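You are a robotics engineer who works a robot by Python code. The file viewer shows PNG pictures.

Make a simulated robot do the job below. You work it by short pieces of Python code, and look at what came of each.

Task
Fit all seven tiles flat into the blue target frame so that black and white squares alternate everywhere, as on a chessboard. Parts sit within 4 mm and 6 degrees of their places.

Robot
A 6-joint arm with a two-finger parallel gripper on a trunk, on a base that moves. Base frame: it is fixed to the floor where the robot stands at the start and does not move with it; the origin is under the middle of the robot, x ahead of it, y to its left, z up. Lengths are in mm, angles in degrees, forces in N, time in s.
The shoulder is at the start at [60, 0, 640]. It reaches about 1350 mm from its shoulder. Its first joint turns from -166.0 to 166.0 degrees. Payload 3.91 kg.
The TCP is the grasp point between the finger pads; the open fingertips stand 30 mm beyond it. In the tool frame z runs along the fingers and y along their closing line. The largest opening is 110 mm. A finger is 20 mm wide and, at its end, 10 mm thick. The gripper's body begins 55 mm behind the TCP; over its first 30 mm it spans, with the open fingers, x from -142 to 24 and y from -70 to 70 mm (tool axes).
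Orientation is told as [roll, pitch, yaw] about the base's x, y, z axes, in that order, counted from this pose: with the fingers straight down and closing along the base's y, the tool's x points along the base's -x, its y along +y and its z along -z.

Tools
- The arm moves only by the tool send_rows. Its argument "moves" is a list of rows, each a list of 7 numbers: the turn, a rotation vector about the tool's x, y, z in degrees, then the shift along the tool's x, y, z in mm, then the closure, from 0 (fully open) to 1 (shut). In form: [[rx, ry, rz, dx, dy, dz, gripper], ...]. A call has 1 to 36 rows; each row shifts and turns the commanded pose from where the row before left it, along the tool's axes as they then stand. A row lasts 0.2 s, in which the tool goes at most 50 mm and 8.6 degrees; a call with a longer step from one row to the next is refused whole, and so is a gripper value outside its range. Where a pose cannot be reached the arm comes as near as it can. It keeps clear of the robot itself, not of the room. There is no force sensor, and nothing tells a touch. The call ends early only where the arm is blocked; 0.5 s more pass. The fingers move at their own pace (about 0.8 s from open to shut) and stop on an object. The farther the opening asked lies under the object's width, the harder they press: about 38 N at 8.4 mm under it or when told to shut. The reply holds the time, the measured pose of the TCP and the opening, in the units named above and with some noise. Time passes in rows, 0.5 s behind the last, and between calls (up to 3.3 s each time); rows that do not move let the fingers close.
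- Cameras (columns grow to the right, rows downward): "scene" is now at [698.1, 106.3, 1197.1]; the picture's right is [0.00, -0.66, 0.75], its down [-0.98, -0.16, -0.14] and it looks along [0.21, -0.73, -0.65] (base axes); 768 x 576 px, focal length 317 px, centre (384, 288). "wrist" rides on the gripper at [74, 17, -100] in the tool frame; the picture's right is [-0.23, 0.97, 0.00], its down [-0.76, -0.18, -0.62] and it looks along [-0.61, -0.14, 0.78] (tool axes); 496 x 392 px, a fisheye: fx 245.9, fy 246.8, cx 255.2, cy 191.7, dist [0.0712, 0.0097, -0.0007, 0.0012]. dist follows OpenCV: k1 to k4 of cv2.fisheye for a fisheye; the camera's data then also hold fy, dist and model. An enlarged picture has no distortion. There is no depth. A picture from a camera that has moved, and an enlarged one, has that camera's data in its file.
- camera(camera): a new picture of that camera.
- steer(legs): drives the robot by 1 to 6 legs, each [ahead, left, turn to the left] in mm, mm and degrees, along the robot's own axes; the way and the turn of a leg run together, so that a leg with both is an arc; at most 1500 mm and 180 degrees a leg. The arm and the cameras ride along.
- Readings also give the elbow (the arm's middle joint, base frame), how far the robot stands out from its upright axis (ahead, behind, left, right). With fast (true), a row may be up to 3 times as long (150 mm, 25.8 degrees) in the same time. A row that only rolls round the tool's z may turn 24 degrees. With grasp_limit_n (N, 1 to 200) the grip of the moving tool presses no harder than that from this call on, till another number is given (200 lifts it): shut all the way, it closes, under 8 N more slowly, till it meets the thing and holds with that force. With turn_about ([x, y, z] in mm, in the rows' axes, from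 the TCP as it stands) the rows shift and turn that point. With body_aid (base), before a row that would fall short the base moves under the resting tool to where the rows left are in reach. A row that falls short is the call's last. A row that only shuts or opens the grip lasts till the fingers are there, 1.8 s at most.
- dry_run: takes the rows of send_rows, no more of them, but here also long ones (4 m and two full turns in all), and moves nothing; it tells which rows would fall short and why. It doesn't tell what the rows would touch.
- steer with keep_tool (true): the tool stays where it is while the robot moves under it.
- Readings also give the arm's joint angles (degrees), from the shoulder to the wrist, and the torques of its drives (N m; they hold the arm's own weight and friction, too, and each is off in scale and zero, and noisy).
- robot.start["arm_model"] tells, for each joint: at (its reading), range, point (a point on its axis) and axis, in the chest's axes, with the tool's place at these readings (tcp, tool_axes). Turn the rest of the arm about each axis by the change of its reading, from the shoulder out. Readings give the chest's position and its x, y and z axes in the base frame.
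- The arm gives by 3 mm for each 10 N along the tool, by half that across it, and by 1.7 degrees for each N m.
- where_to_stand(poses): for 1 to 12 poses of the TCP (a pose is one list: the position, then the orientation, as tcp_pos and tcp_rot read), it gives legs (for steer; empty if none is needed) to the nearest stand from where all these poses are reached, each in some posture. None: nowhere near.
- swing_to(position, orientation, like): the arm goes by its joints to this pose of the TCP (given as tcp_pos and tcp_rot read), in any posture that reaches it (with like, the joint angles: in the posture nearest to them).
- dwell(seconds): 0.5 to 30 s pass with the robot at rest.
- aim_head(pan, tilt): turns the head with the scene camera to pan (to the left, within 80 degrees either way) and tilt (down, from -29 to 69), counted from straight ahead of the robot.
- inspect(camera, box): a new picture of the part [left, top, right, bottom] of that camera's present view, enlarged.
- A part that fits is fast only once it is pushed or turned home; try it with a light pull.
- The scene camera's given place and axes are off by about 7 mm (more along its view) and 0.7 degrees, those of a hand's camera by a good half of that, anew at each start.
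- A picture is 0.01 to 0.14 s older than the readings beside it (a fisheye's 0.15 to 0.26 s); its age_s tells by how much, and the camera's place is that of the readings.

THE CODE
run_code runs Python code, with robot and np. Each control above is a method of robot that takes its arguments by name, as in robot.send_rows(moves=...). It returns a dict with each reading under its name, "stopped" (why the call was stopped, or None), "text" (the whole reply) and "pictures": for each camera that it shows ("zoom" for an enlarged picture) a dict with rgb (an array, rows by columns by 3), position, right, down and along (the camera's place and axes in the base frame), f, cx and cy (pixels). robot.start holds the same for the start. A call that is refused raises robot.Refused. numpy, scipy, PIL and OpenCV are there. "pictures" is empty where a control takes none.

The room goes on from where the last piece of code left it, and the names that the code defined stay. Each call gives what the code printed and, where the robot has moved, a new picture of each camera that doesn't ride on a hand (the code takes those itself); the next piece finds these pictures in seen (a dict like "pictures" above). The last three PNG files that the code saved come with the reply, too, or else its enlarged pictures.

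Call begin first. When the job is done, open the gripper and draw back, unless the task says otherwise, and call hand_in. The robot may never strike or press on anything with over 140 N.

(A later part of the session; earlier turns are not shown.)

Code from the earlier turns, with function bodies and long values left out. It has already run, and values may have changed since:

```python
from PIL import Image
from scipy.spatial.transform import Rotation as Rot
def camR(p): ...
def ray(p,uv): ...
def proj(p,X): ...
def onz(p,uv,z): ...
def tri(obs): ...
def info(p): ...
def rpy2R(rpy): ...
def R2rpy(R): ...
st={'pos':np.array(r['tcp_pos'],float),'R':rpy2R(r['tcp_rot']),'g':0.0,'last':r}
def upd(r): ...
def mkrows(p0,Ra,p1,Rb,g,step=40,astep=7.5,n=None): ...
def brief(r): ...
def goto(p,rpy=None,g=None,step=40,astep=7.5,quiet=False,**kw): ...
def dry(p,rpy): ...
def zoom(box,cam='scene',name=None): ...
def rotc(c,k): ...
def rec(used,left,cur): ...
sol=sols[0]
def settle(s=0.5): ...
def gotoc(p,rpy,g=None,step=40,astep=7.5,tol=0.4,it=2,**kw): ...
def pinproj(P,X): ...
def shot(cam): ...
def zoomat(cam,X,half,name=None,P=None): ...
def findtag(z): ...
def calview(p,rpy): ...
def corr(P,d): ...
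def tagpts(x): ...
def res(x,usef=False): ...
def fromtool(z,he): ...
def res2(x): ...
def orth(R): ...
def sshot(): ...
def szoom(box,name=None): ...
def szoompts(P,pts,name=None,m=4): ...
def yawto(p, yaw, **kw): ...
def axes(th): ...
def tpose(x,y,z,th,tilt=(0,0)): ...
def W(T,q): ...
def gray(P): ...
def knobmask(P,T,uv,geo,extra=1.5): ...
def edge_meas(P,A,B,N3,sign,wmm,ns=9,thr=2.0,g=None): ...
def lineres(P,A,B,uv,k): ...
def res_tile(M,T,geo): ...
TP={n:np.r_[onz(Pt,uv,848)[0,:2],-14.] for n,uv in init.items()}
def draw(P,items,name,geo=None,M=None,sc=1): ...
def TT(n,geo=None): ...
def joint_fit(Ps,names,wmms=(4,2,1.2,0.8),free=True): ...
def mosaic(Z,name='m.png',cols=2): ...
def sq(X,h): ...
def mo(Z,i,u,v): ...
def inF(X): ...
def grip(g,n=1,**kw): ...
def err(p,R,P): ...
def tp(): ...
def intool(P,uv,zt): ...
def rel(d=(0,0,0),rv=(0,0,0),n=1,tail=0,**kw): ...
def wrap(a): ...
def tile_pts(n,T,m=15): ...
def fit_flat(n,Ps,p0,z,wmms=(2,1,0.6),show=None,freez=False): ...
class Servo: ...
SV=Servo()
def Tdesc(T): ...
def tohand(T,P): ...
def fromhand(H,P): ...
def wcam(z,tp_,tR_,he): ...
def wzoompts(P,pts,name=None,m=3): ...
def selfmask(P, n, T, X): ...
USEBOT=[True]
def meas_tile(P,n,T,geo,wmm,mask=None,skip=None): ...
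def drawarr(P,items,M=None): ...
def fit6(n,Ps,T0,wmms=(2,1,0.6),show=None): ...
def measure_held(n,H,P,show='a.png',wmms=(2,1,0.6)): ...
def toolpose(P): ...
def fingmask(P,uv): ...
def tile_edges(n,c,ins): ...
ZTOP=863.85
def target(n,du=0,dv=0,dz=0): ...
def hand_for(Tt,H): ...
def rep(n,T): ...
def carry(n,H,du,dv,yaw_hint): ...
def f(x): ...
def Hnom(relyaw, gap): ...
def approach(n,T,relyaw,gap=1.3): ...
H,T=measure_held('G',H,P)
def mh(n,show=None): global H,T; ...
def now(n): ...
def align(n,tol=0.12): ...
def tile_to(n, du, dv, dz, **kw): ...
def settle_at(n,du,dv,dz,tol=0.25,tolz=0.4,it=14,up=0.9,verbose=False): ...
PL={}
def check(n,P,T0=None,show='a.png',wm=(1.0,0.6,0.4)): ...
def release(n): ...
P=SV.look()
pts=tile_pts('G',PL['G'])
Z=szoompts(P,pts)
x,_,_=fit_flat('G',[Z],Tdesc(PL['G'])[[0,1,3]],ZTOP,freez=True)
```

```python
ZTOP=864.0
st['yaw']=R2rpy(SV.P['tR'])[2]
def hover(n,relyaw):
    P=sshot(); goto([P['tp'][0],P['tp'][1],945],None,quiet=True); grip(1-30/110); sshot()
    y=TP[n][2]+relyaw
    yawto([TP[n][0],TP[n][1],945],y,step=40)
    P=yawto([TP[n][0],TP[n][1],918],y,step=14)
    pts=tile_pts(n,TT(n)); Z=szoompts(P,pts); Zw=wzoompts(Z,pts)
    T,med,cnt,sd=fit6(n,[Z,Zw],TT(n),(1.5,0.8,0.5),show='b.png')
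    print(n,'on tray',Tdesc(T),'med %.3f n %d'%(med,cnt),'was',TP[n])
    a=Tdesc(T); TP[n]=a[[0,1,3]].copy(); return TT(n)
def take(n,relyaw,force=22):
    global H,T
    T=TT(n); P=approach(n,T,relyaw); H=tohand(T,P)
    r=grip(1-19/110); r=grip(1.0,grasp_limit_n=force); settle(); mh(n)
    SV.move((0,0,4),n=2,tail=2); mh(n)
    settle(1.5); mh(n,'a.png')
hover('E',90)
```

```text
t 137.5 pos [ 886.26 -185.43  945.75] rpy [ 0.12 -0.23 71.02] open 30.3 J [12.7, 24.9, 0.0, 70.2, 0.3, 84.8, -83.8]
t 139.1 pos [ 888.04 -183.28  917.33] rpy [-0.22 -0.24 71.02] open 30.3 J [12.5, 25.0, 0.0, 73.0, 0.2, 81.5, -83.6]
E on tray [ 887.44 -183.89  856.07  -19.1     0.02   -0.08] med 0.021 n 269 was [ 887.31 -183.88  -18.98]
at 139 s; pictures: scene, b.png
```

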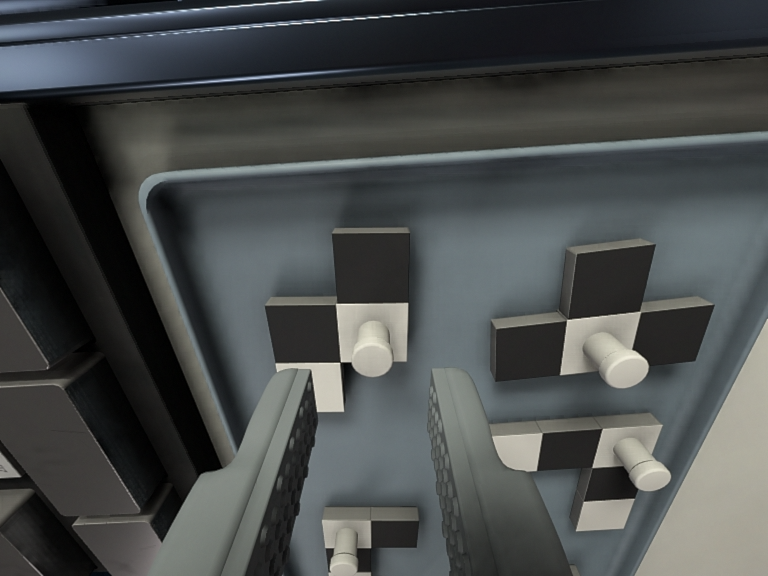

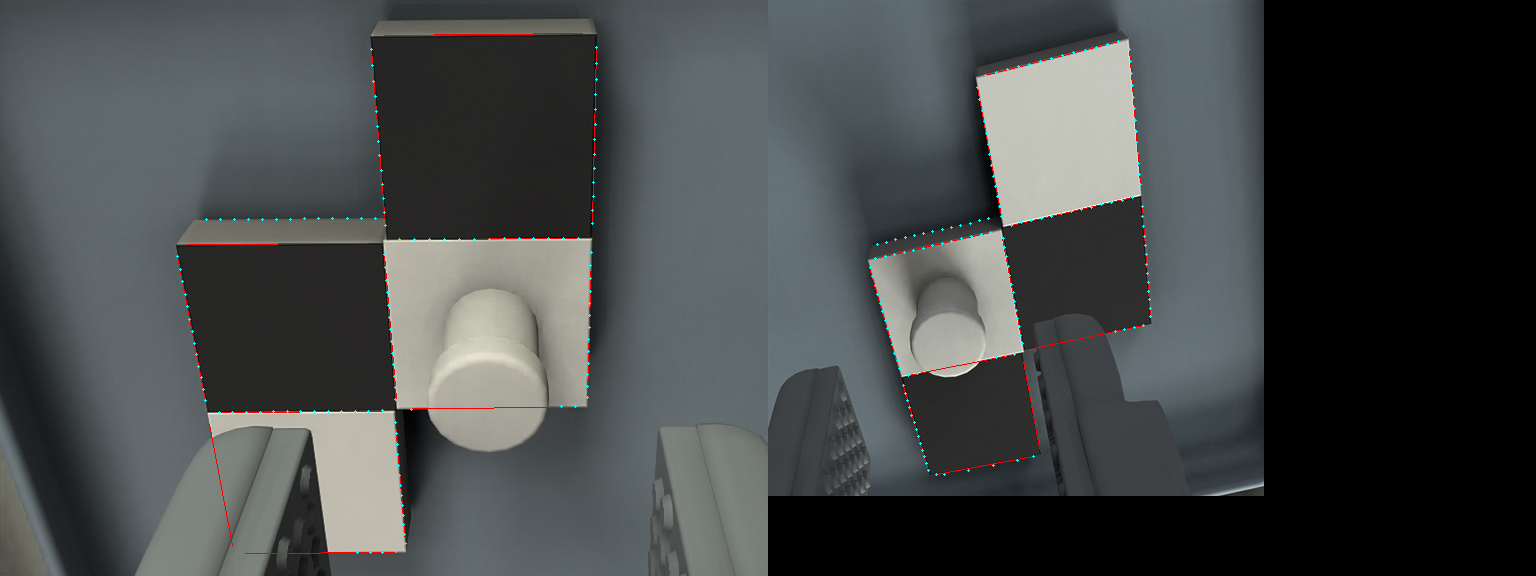

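```python
take('E',90)
```

```text
at knob, error in tool axes [ 0.05 -0.44 -0.43] [-0.22 -0.24 71.02]
tile [ 887.79 -184.05  856.06  -19.04   -0.04   -0.02] med 0.016 n 186 sd 0.09 inhand [ 0.56 -0.05 31.53] rel yaw -90.05
   t 151.0 open 12.7 tilt in hand [-0.39  0.01]
tile [ 887.85 -185.15  859.26  -19.08   -0.02    0.03] med 0.018 n 183 sd 0.09 inhand [ 0.56 -0.04 31.55] rel yaw -90.08
   t 151.8 open 12.7 tilt in hand [-0.37 -0.03]
tile [ 887.87 -184.97  859.35  -19.07   -0.      0.04] med 0.017 n 185 sd 0.09 inhand [ 0.57 -0.04 31.56] rel yaw -90.09
   t 153.3 open 12.7 tilt in hand [-0.35 -0.05]
at 153 s; pictures: scene, a.png
```

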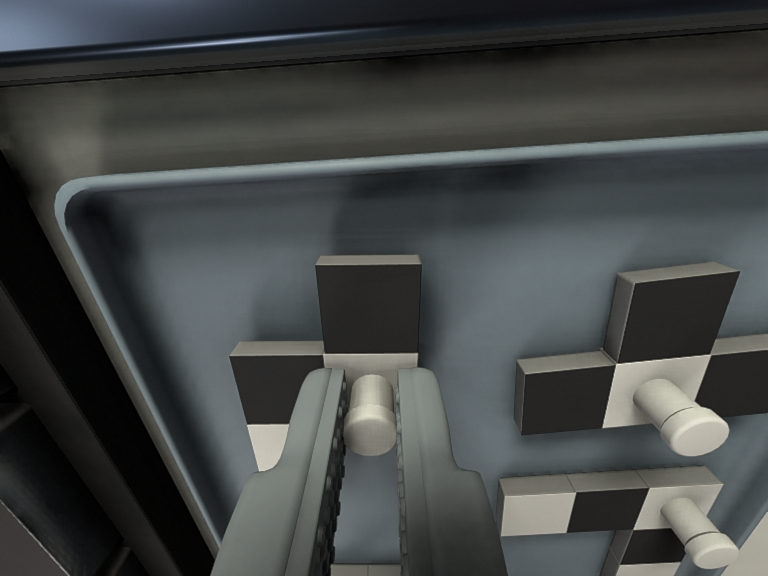

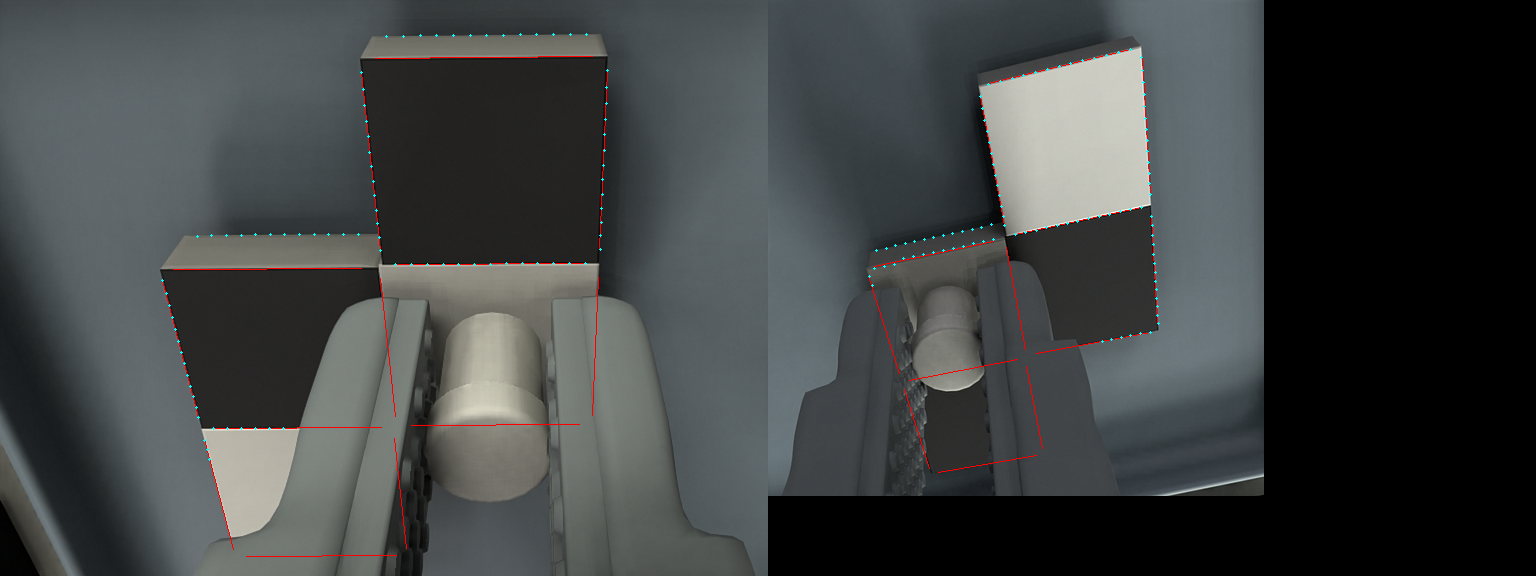

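```python
def carry(n,du,dv,via,yaw_hint=-106,zc=927):
    p,R=hand_for(target(n,du,dv,0),H); y=R2rpy(R)[2]; y=yaw_hint+wrap(y-yaw_hint)
    P=sshot(); y0=st['yaw']+wrap(R2rpy(P['tR'])[2]-st['yaw']); p0=np.r_[P['tp'][:2],zc]
    stages=[(p0,y0)]
    v=np.r_[via,zc]; k=max(1,int(np.ceil(abs(y-y0)/60)))
    for i in range(1,k+1): stages.append((p0+(v-p0)*i/k,y0+(y-y0)*i/k))
    stages.append((np.r_[p[:2],zc],y))
    for q,yy in stages:
        r=goto(q,[0,0,yy],step=9,astep=4.5,quiet=True); r=settle(); st['yaw']=yy; SV.reset()
        if r['opening']<9: print('LOST',r['text']); return False
        mh(n)
    SV.orient(R,tol=0.3)
    print(tile_to(n,du,dv,20)); print(tile_to(n,du,dv,12)); settle(); mh(n,'a.png'); print(rep(n,T))
    return True
carry('E',1.5,-0.3,(800,-370))
```

```text
tile [ 887.58 -184.94  895.14  -19.13   -0.29    0.38] med 0.023 n 176 sd 0.11 inhand [ 0.6  -0.02 31.63] rel yaw -90.14
   t 155.2 open 12.7 tilt in hand [-0.27 -0.19]
tile [ 857.72 -246.79  896.34  -78.31   -0.36   -0.  ] med 0.025 n 177 sd 0.08 inhand [ 0.62 -0.02 31.66] rel yaw -90.18
   t 159.0 open 12.7 tilt in hand [-0.09 -0.13]
tile [ 829.01 -307.38  894.12 -137.19    0.11   -0.19] med 0.023 n 186 sd 0.09 inhand [ 0.67 -0.04 31.63] rel yaw -90.17
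   t 163.0 open 12.7 tilt in hand [ 0.   -0.06]
tile [ 800.44 -370.4   895.79  163.96   -0.07   -0.15] med 0.034 n 184 sd 0.09 inhand [ 0.62 -0.1  31.7 ] rel yaw -90.08
   t 166.8 open 12.7 tilt in hand [ 0.02 -0.18]
tile [ 671.66 -381.16  895.3   163.95    0.06   -0.1 ] med 0.031 n 181 sd 0.1 inhand [ 0.63 -0.09 31.7 ] rel yaw -90.10
   t 170.8 open 12.7 tilt in hand [ 0.   -0.19]
[ 1.07 -0.44 19.54  0.05  0.1  -0.06]
[ 0.63 -0.69 12.21  0.05  0.05 -0.12]
tile [ 672.87 -382.18  876.23  163.97    0.12   -0.09] med 0.022 n 179 sd 0.08 inhand [ 0.61 -0.08 31.67] rel yaw -90.09
   t 172.8 open 12.7 tilt in hand [-0.06 -0.16]
[ 0.67 -0.6  12.23  0.06  0.12 -0.09]
at 173 s; pictures: scene, a.png
```

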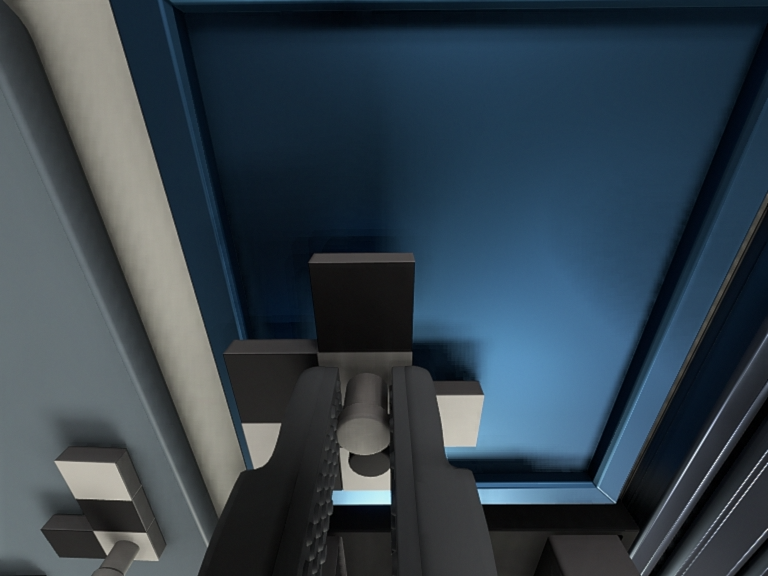

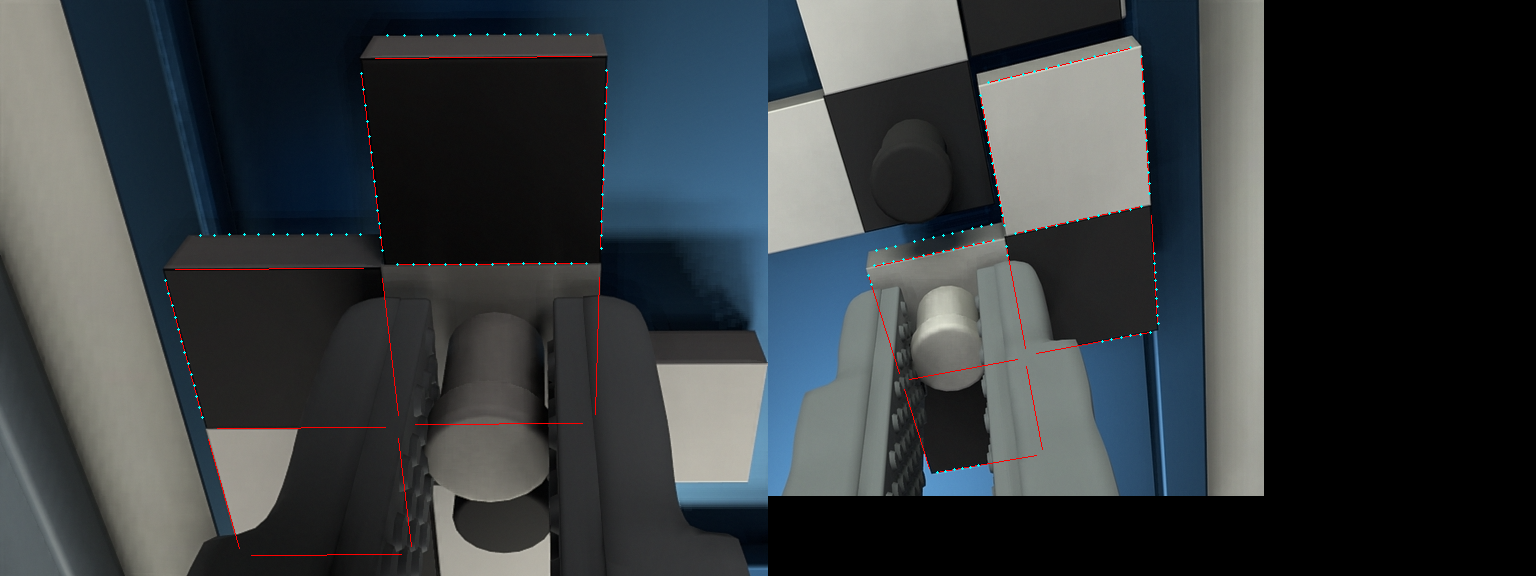

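```python
def insert(n,du,dv,fu,fv):
    global H,T
    align(n); tile_to(n,du,dv,11.5); tile_to(n,du,dv,10.5)
    print('above',settle_at(n,du,dv,9.5,tol=0.35,tolz=0.7,it=6))
    H0=H
    for dz in(8,6.5,5,3.5,2,1):
        mz=SV.m[2]; a=tile_to(n,du,dv,dz); rel((0,0,0)); 
        P=SV.look(); T0=fromhand(H,P); pts=tile_pts(n,T0); pts=np.r_[pts,pts-[0,0,8]]
        Z=szoompts(P,pts); Zw=wzoompts(Z,pts); ub=USEBOT[0]; USEBOT[0]=False
        T,med,cnt,sd=fit6(n,[Z,Zw],T0,(1.0,0.5),show='a.png'); USEBOT[0]=ub
        b=rep(n,T); Hn=tohand(T,Z); dang=np.degrees(Rot.from_matrix(Hn[1]@H0[1].T).as_rotvec())
        print('dz',dz,b,'in-hand change',Hn[0]-H0[0],dang,'n',cnt)
        if b[2]-dz>1.6 or np.abs(dang).max()>1.2:
            print('BLOCKED?'); SV.move((0,0,2)); return False
    tile_to(n,(du+fu)/2,(dv+fv)/2,0.8)
    print('final',settle_at(n,fu,fv,0.2,tol=0.27,tolz=0.45))
    rel((0,0,0)); ub=USEBOT[0]; USEBOT[0]=False; mh(n,'a.png'); USEBOT[0]=ub; print(rep(n,T))
    return True
def release(n):
    p0=SV.P['tp'].copy(); r=grip(1-19/110); P=SV.look(); print('open',r['opening'],'hand moved',P['tp']-p0)
    SV.move((0,0,18),n=3); SV.move((0,0,14),n=1); grip(1-40/110); settle(); P=SV.look()
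    PL[n]=check(n,P,T); st['yaw']=R2rpy(P['tR'])[2]; return P
ok=insert('E',1.5,-0.25,-0.2,-0.35)
```

```text
rot err [-0.12  0.09 -0.06]
above [ 1.19 -0.22 10.04  0.06  0.13 -0.09]
dz 8 [ 1.53 -0.42  7.95  0.07  0.15 -0.12] in-hand change [ 0.02 -0.01 -0.01] [-0.02  0.03 -0.01] n 139
dz 6.5 [ 1.1  -0.49  6.15  0.08  0.14 -0.12] in-hand change [ 0.01 -0.01 -0.01] [-0.03  0.02 -0.02] n 133
dz 5 [ 1.76  0.35  5.34  0.07  0.13 -0.12] in-hand change [ 0.02 -0.01 -0.01] [-0.03  0.01 -0.01] n 137
dz 3.5 [ 2.36  0.29  3.54  0.07  0.13 -0.12] in-hand change [ 0.02 -0.01 -0.01] [-0.04  0.01 -0.01] n 140
dz 2 [ 1.61  0.2   2.04  0.05  0.16 -0.04] in-hand change [ 0.01 -0.02 -0.01] [0.05 0.02 0.01] n 135
dz 1 [ 1.86  0.02  0.64  0.06  0.12 -0.14] in-hand change [ 0.02 -0.02 -0.01] [-0.05  0.01 -0.01] n 126
final [ 0.06 -0.17 -0.05  0.03  0.04 -0.13]
tile [ 672.63 -381.44  864.01  163.95   -0.17   -0.09] med 0.018 n 141 sd 0.07 inhand [ 0.55 -0.09 31.62] rel yaw -90.08
   t 187.2 open 12.7 tilt in hand [ 0.16 -0.17]
[ 0.02 -0.16  0.01  0.04 -0.17 -0.09]
at 187 s; pictures: scene, a.png
```

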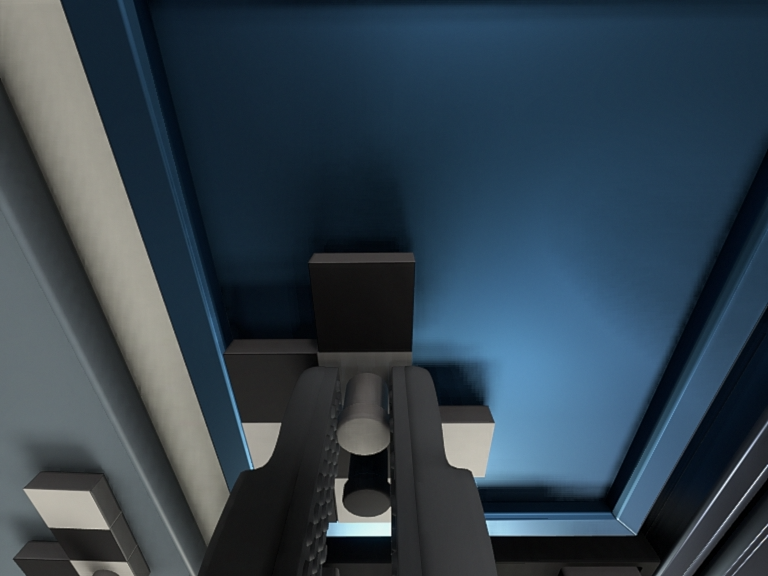

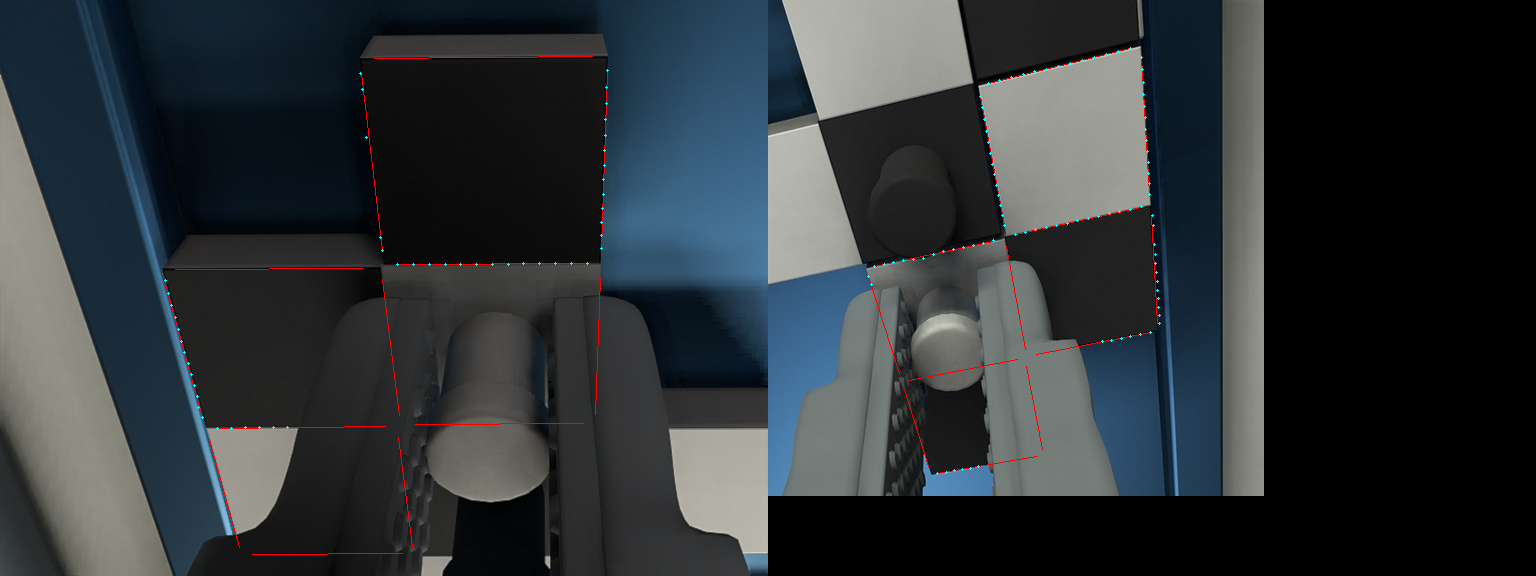

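```python
P=release('E'); PL['G']=check('G',P,show=None); Image.fromarray(P['rgb']).save('c.png')
print(dry([TP['A'][0],TP['A'][1],945],[0,0,0]))
hover('A',90)
```

```text
open 18.6 hand moved [ 0.27  0.43 -0.66]
E rests at [ 0.03 -0.13  0.01  0.08 -0.01 -0.18] med 0.021 n 233 sd 0.07
G rests at [-0.11 -0.2   0.07 -0.07 -0.03 -0.12] med 0.024 n 175 sd 0.08
every row is in reach
t 198.7 pos [ 966.38 -218.16  944.99] rpy [ 0.1  -0.02 77.88] open 30.0 J [13.5, 35.2, 0.0, 53.5, 0.0, 91.1, -91.4]
t 200.1 pos [ 964.77 -217.28  918.35] rpy [-0.32 -0.05 77.85] open 30.0 J [13.5, 34.5, 0.0, 57.5, 0.1, 87.4, -91.4]
A on tray [ 966.1  -217.38  856.11  -12.1    -0.18    0.01] med 0.014 n 286 was [ 965.82 -217.56  -12.05]
at 200 s; pictures: scene, a.png, c.png, b.png
```

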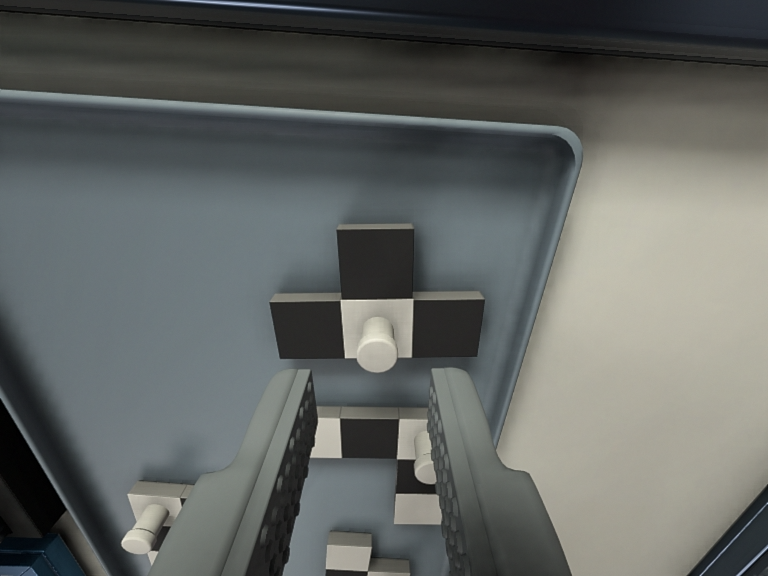

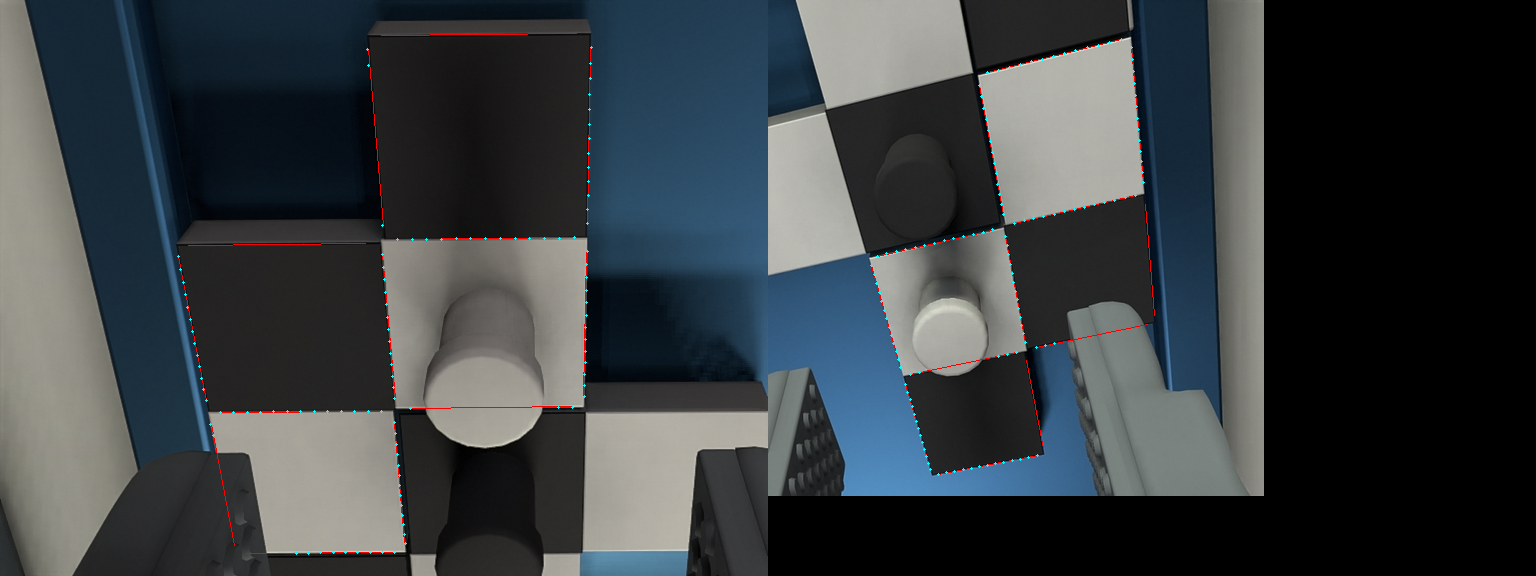

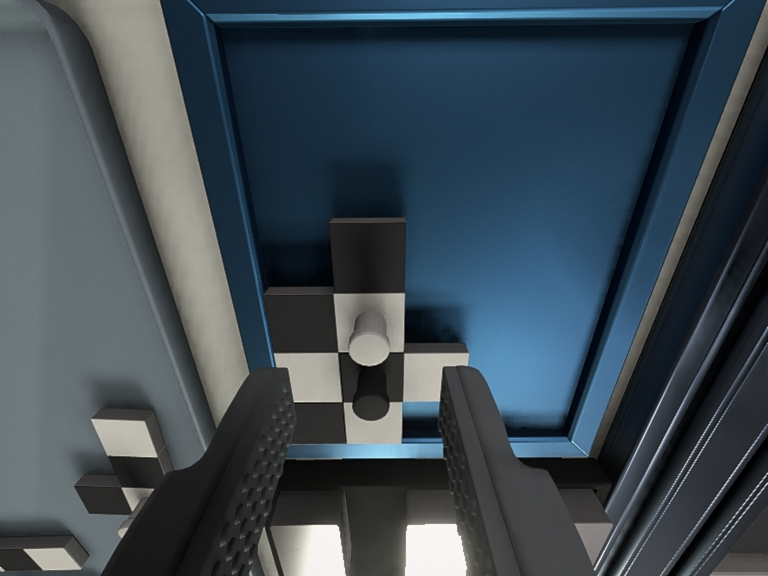

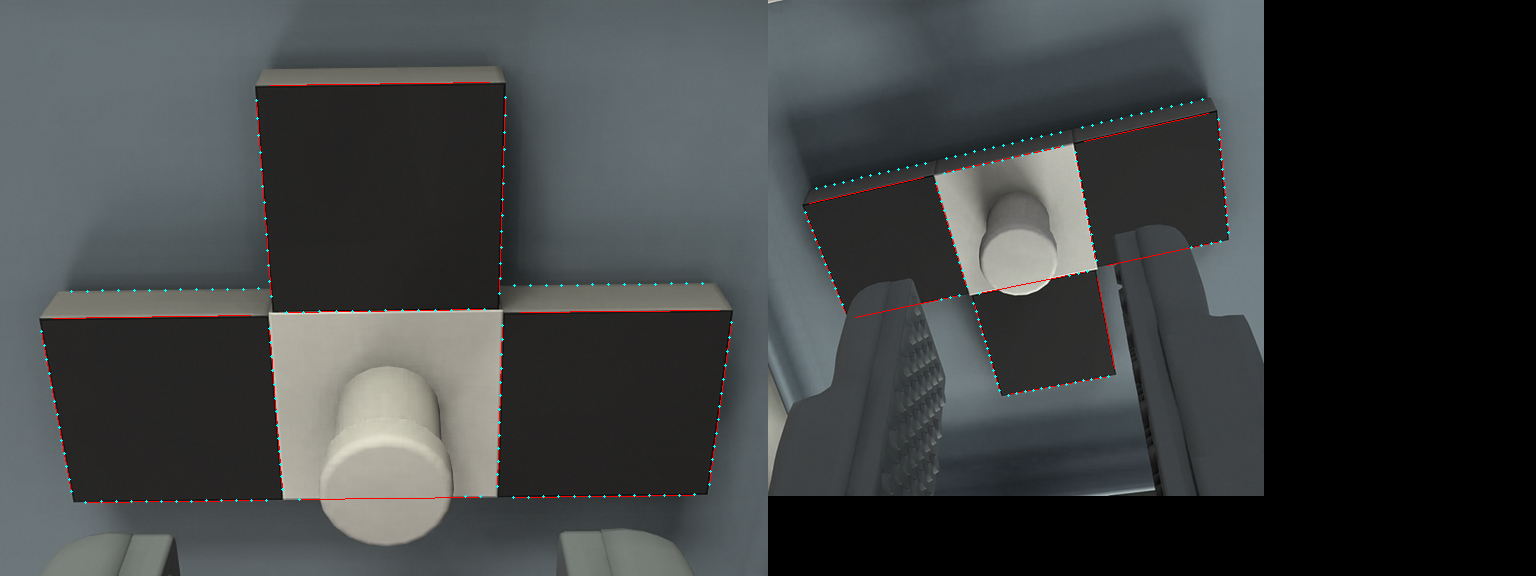

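```python
take('A',90)
if st['last']['opening']>9: carry('A',-0.2,0.25,(800,-350))
```

```text
at knob, error in tool axes [ 0.41 -0.47 -0.15] [-0.32 -0.06 77.85]
tile [ 966.01 -217.16  856.24  -11.85   -0.09   -0.33] med 0.019 n 210 sd 0.05 inhand [-0.68 -0.03 31.42] rel yaw -89.68
   t 207.2 open 12.5 tilt in hand [-0.15 -0.06]
tile [ 966.47 -216.79  859.52  -11.85   -0.07   -0.38] med 0.019 n 210 sd 0.05 inhand [-0.67 -0.03 31.44] rel yaw -89.69
   t 208.0 open 12.5 tilt in hand [-0.12 -0.07]
tile [ 966.37 -216.79  859.52  -11.86   -0.08   -0.38] med 0.019 n 210 sd 0.05 inhand [-0.66 -0.03 31.44] rel yaw -89.69
   t 209.5 open 12.5 tilt in hand [-0.13 -0.07]
tile [ 966.94 -216.69  896.43  -11.85   -0.44    0.31] med 0.017 n 205 sd 0.06 inhand [-0.63 -0.03 31.47] rel yaw -89.68
   t 211.4 open 12.5 tilt in hand [-0.16 -0.09]
tile [ 924.57 -250.63  895.66  -57.46   -0.05    0.26] med 0.031 n 210 sd 0.04 inhand [-0.61 -0.04 31.45] rel yaw -89.66
   t 214.6 open 12.5 tilt in hand [-0.07 -0.1 ]
tile [ 883.67 -284.26  894.71 -104.35    0.49   -0.33] med 0.028 n 204 sd 0.06 inhand [-0.59 -0.06 31.49] rel yaw -89.68
   t 217.8 open 12.5 tilt in hand [ 0.02 -0.11]
tile [ 841.33 -316.67  896.05 -149.92    0.14    0.04] med 0.031 n 204 sd 0.05 inhand [-0.6  -0.06 31.46] rel yaw -89.70
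   t 221.1 open 12.5 tilt in hand [-0.05 -0.1 ]
tile [ 799.98 -351.11  896.14  164.15    0.09    0.04] med 0.032 n 196 sd 0.05 inhand [-0.62 -0.07 31.46] rel yaw -89.69
   t 224.3 open 12.5 tilt in hand [-0.17 -0.09]
tile [ 636.46 -315.22  894.77  163.67    0.     -0.36] med 0.027 n 181 sd 0.07 inhand [-0.6  -0.05 31.49] rel yaw -89.69
   t 229.0 open 12.5 tilt in hand [-0.15 -0.1 ]
[ 0.54  0.75 20.39 -0.25  0.03 -0.35]
[-0.32  1.3  12.66 -0.23 -0.   -0.37]
tile [ 635.76 -316.31  876.66  163.67    0.05   -0.36] med 0.025 n 199 sd 0.05 inhand [-0.59 -0.06 31.49] rel yaw -89.69
   t 231.2 open 12.5 tilt in hand [-0.2  -0.09]
[-0.33  1.32 12.66 -0.24  0.05 -0.36]
at 231 s; pictures: scene, a.png
```

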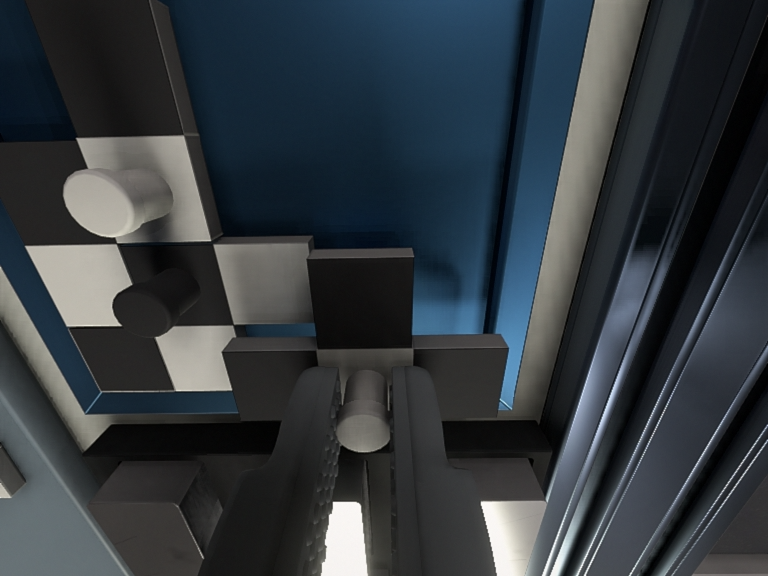

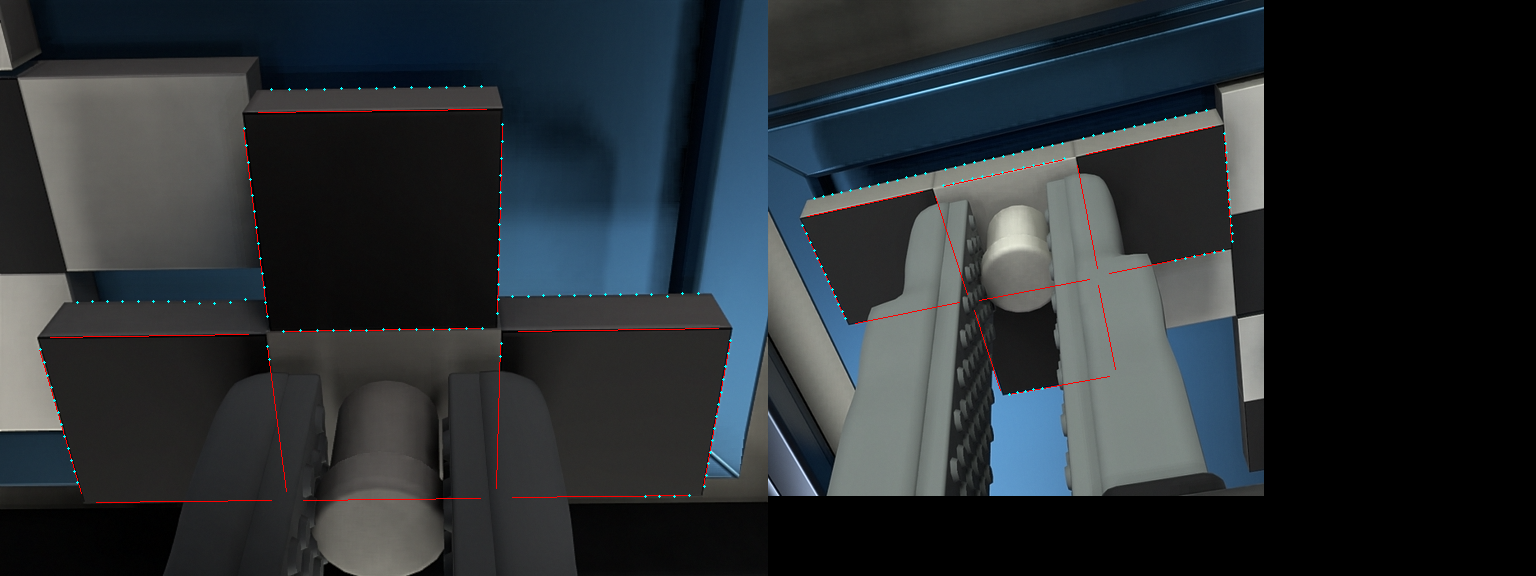

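```python
ok=insert('A',-0.15,0.05,-0.3,0.0)
```

```text
rot err [-0.21 -0.06 -0.17]
above [-0.16  0.12  9.6   0.17  0.21  0.05]
dz 8 [-0.8   0.08  7.87  0.09  0.23  0.01] in-hand change [0.1  0.   0.04] [-0.05  0.03  0.08] n 131
dz 6.5 [-0.2   0.02  6.18  0.08  0.24 -0.01] in-hand change [ 0.11 -0.01  0.03] [-0.06  0.05  0.08] n 129
dz 5 [ 0.15 -0.19  4.98  0.08  0.26 -0.  ] in-hand change [ 0.11 -0.    0.03] [-0.06  0.07  0.08] n 129
dz 3.5 [0.25 0.51 3.59 0.11 0.27 0.01] in-hand change [ 0.11 -0.    0.02] [-0.04  0.07  0.06] n 128
dz 2 [-0.27 -0.58  1.98  0.09  0.28 -0.01] in-hand change [ 0.1  -0.01  0.02] [-0.05  0.09  0.08] n 115
dz 1 [-0.6   0.15  1.36 -0.16  0.24 -0.28] in-hand change [ 0.05  0.1  -0.05] [-0.32  0.12  0.33] n 127
final [-0.56 -0.    0.36  0.13  0.18  0.07]
tile [ 636.84 -317.55  865.83  164.43   -0.75    0.68] med 0.049 n 108 sd 0.08 inhand [-1.8   0.02 30.02] rel yaw -89.29
   t 257.8 open 12.5 tilt in hand [0.85 0.25]
[ 0.56 -0.06  1.83  0.52 -0.75  0.68]
at 258 s; pictures: scene, a.png
```

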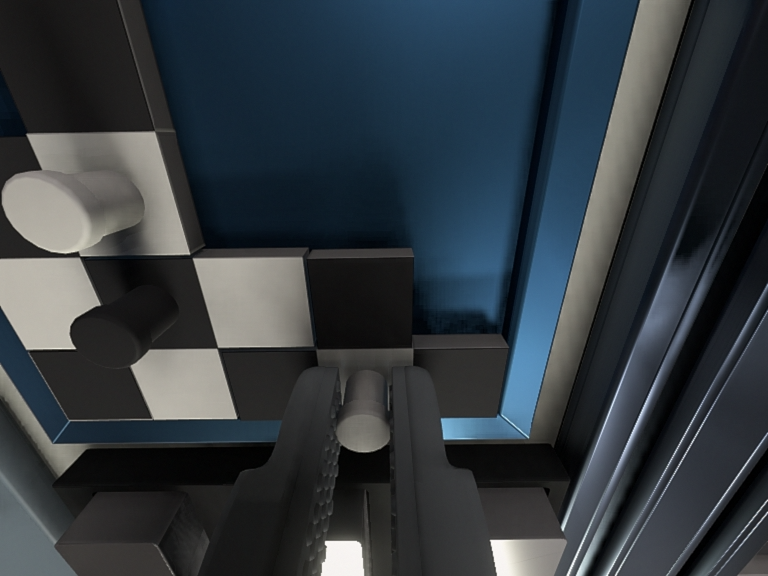

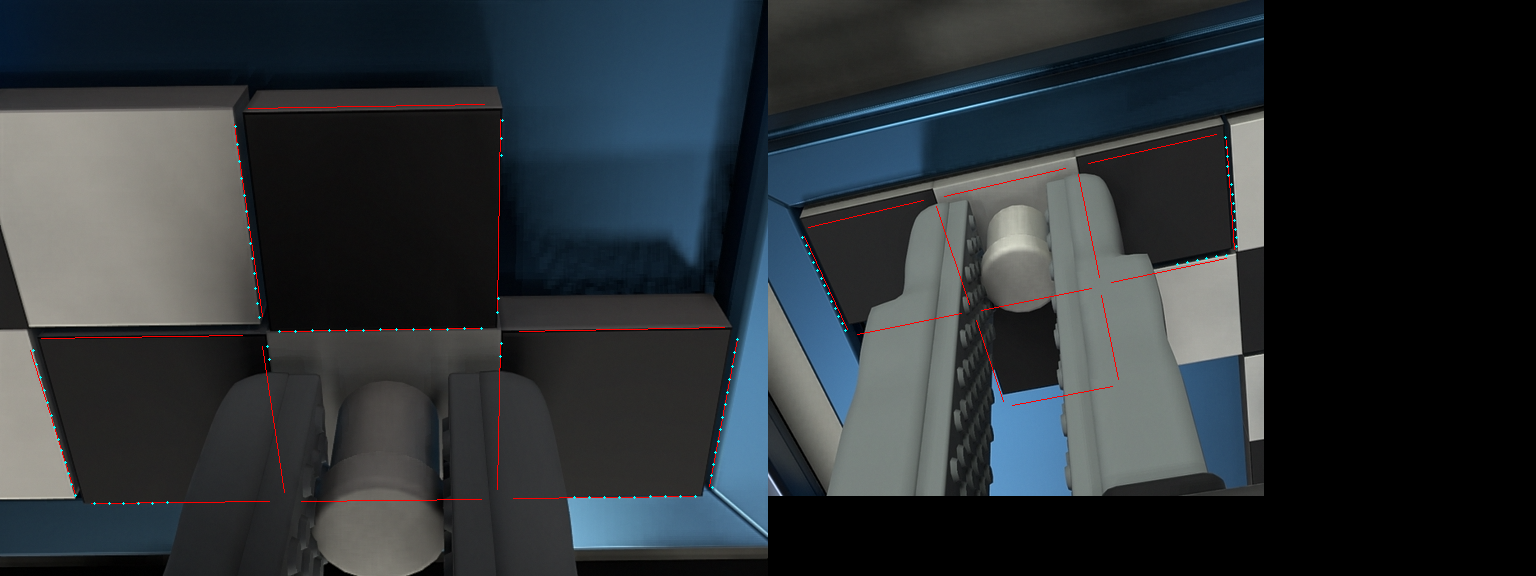

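```python
_meas0=meas_tile
def meas_tile(P,n,T,geo,wmm,mask=None,skip=None):
    M=_meas0(P,n,T,geo,wmm,mask)
    q=inF(T[0])[0]
    if abs(q[0])>80 or abs(q[1])>70 or T[0][2]>ZTOP+7: return M
    occ={(0,0)}
    for k in PL:
        if k!=n: occ|=set(sol[k][3])
    E=tile_edges(n,geo['c'],geo['ins']); out=[]
    for m in M:
        a,b,nr,white,inner,bot=E[m[2]]
        if not inner and (not white or bot):
            c=inF(W(T,(a+b)/2+np.r_[nr,0]*13))[0]; cell=(int(round(c[0]/26+2.5)),int(round(c[1]/26+2)))
            if cell in occ or not(0<=cell[0]<6 and 0<=cell[1]<5): continue
        out.append(m)
    return out
H=(np.array([-0.59,-0.06,31.49]),Hnom(89.69,0)[1])
P=SV.look(); H,T=measure_held('A',H,P,wmms=(1,0.5)); print(rep('A',T))
```

```text
tile [ 637.1  -316.28  864.24  164.03    0.16    0.07] med 0.019 n 67 sd 0.12 inhand [-0.51 -0.08 31.6 ] rel yaw -89.69
[-0.73  0.04  0.24  0.12  0.16  0.07]
at 258 s; pictures: a.png
```

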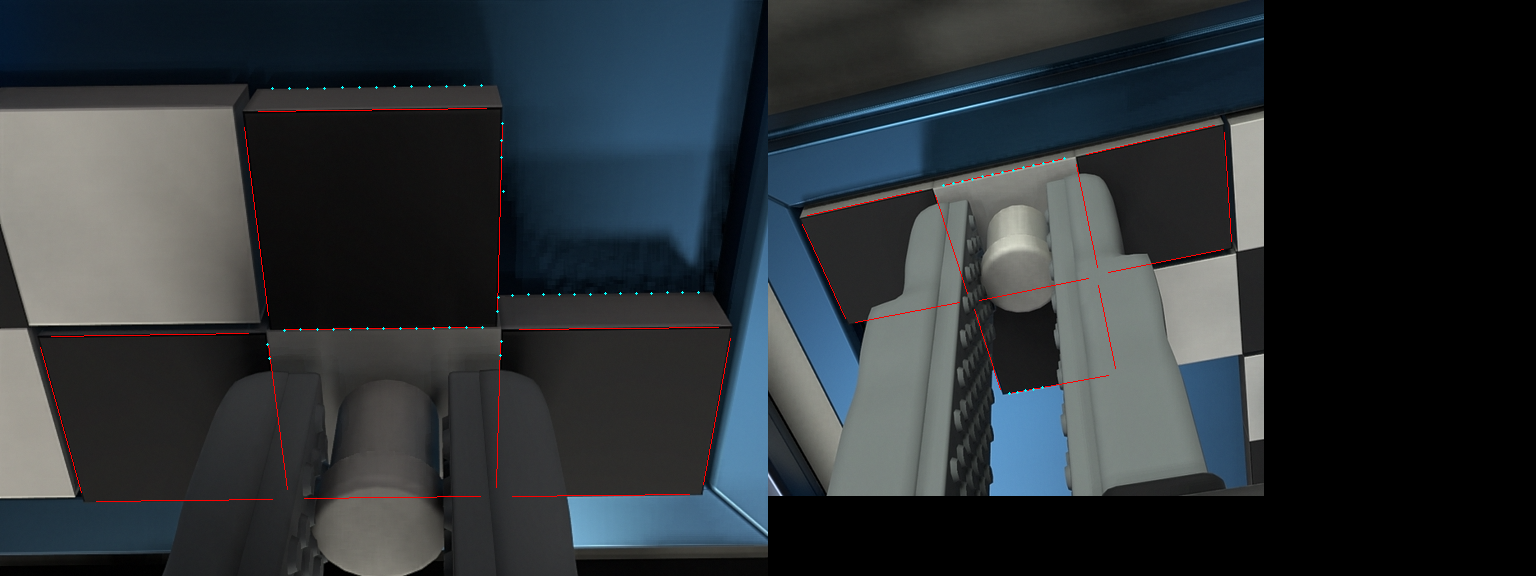

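```python
P=release('A')
for k in('G','E'): PL[k]=check(k,P,show=None)
Image.fromarray(P['rgb']).save('c.png')
hover('C',-90)
```

```text
open 18.8 hand moved [ 0.26  0.33 -0.36]
A rests at [-0.75 -0.02 -0.01  0.14 -0.15  0.28] med 0.024 n 125 sd 0.14
G rests at [-0.27 -0.21 -0.02 -0.    0.07 -0.15] med 0.025 n 173 sd 0.09
E rests at [-0.08 -0.14 -0.    0.11 -0.17 -0.17] med 0.035 n 183 sd 0.06
t 266.1 pos [ 929.43 -400.43  947.6 ] rpy [   0.34   -0.27 -109.43] open 30.4 J [24.7, 38.6, 0.0, 47.4, -0.2, 93.4, 84.7]
t 267.6 pos [ 928.57 -398.88  917.94] rpy [   0.2    -0.23 -109.43] open 30.4 J [24.6, 37.9, 0.0, 51.6, -0.2, 89.9, 84.8]
C on tray [ 929.4  -399.09  856.13  -19.08   -0.13    0.1 ] med 0.027 n 249 was [ 929.18 -399.04  -19.24]
at 268 s; pictures: scene, a.png, c.png, b.png
```

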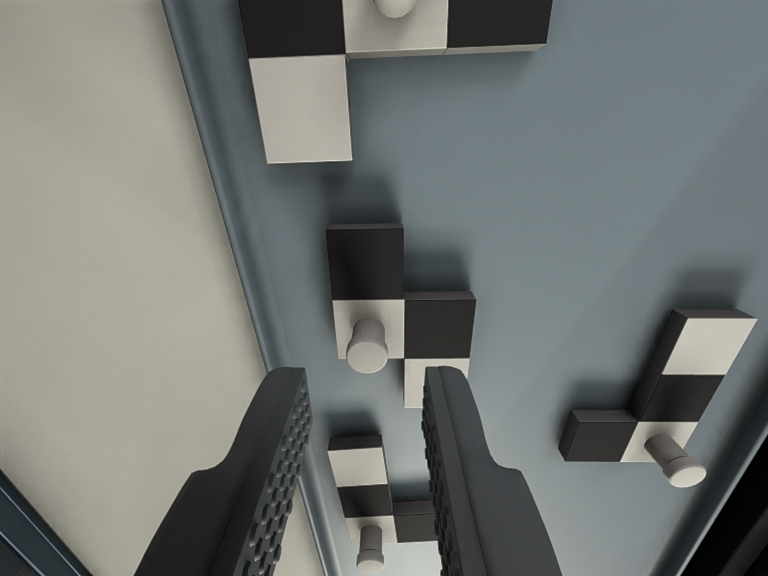

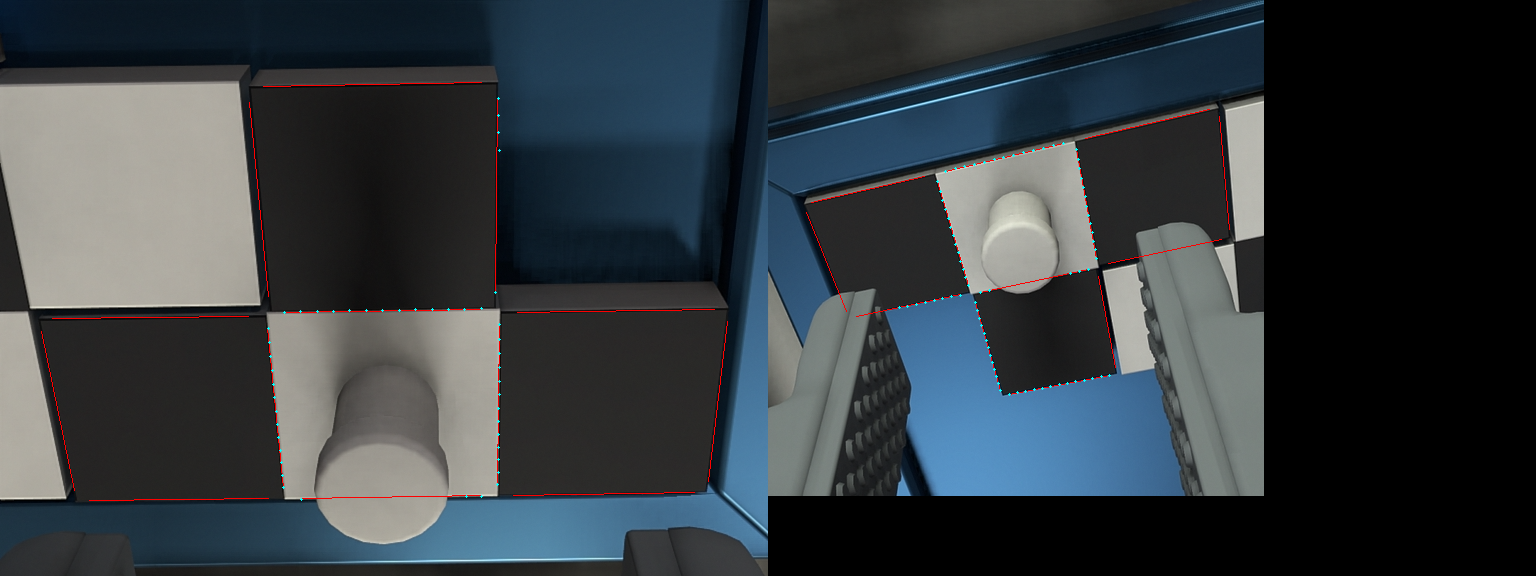

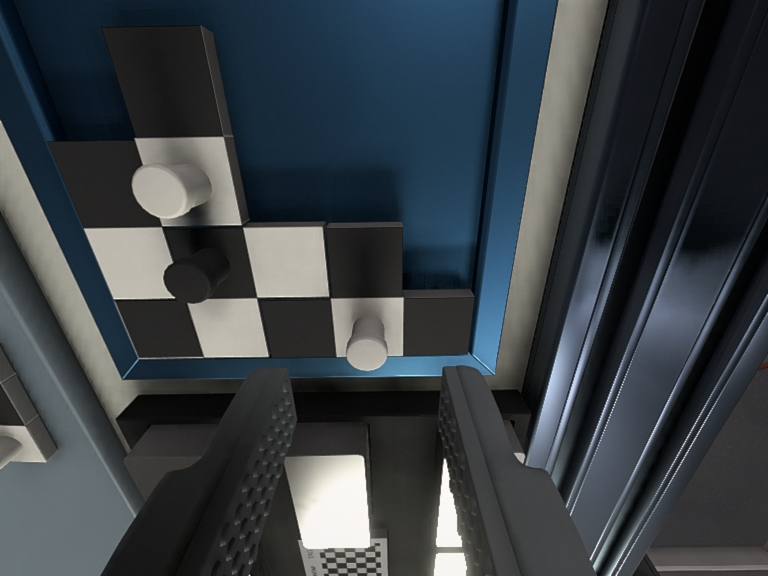

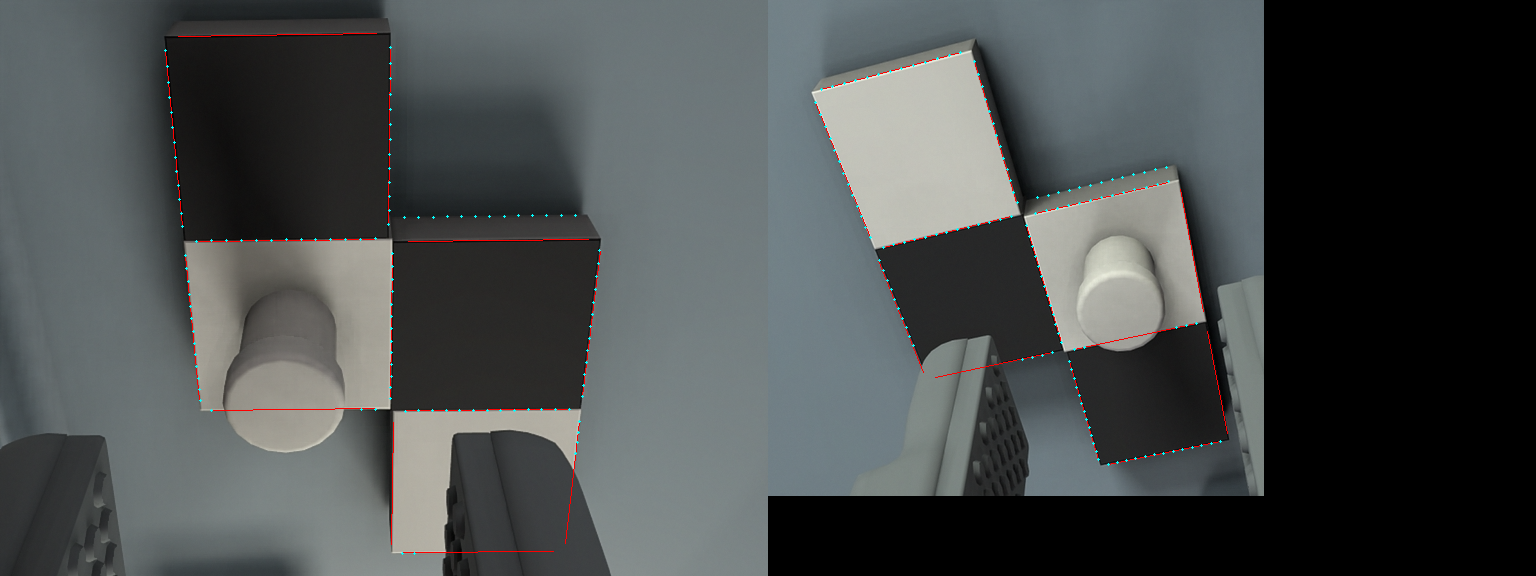

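```python
take('C',-90)
if st['last']['opening']>9: carry('C',1.0,0.1,(790,-410))
```

```text
at knob, error in tool axes [-0.15 -0.46  0.32] [  -0.03   -0.11 -108.91]
tile [ 929.56 -398.98  856.02  -19.01    0.03    0.11] med 0.015 n 190 sd 0.08 inhand [ 0.22 -0.03 31.02] rel yaw 89.90
   t 277.5 open 12.6 tilt in hand [ 0.03 -0.2 ]
tile [ 930.06 -398.59  859.39  -19.01    0.02    0.11] med 0.020 n 189 sd 0.08 inhand [ 0.22 -0.05 31.04] rel yaw 89.89
   t 278.4 open 12.6 tilt in hand [ 0.04 -0.19]
tile [ 930.04 -398.61  859.41  -19.01   -0.03    0.15] med 0.022 n 189 sd 0.08 inhand [ 0.19 -0.04 31.02] rel yaw 89.89
   t 279.9 open 12.6 tilt in hand [ 0.1  -0.18]
tile [ 929.9  -398.6   896.46  -19.03   -0.07   -0.37] med 0.023 n 190 sd 0.08 inhand [ 0.22 -0.05 31.02] rel yaw 89.88
   t 281.8 open 12.6 tilt in hand [ 0.01 -0.25]
tile [ 790.36 -409.77  895.86  -16.53   -0.19   -0.23] med 0.024 n 190 sd 0.08 inhand [ 0.21 -0.04 31.04] rel yaw 89.87
   t 286.0 open 12.6 tilt in hand [ 0.02 -0.2 ]
tile [ 621.91 -368.35  896.51  -16.03   -0.14   -0.21] med 0.027 n 189 sd 0.08 inhand [ 0.22 -0.01 31.05] rel yaw 89.87
   t 290.8 open 12.6 tilt in hand [ 0.03 -0.18]
[ 0.77  0.93 20.11  0.07 -0.14 -0.21]
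[ 0.93  0.76 11.92  0.06 -0.14 -0.23]
tile [ 621.52 -367.65  875.9   -16.03   -0.14   -0.21] med 0.027 n 190 sd 0.08 inhand [ 0.21 -0.02 31.06] rel yaw 89.87
   t 293.0 open 12.6 tilt in hand [ 0.04 -0.17]
[ 0.94  0.78 11.9   0.06 -0.14 -0.21]
at 293 s; pictures: scene, a.png
```

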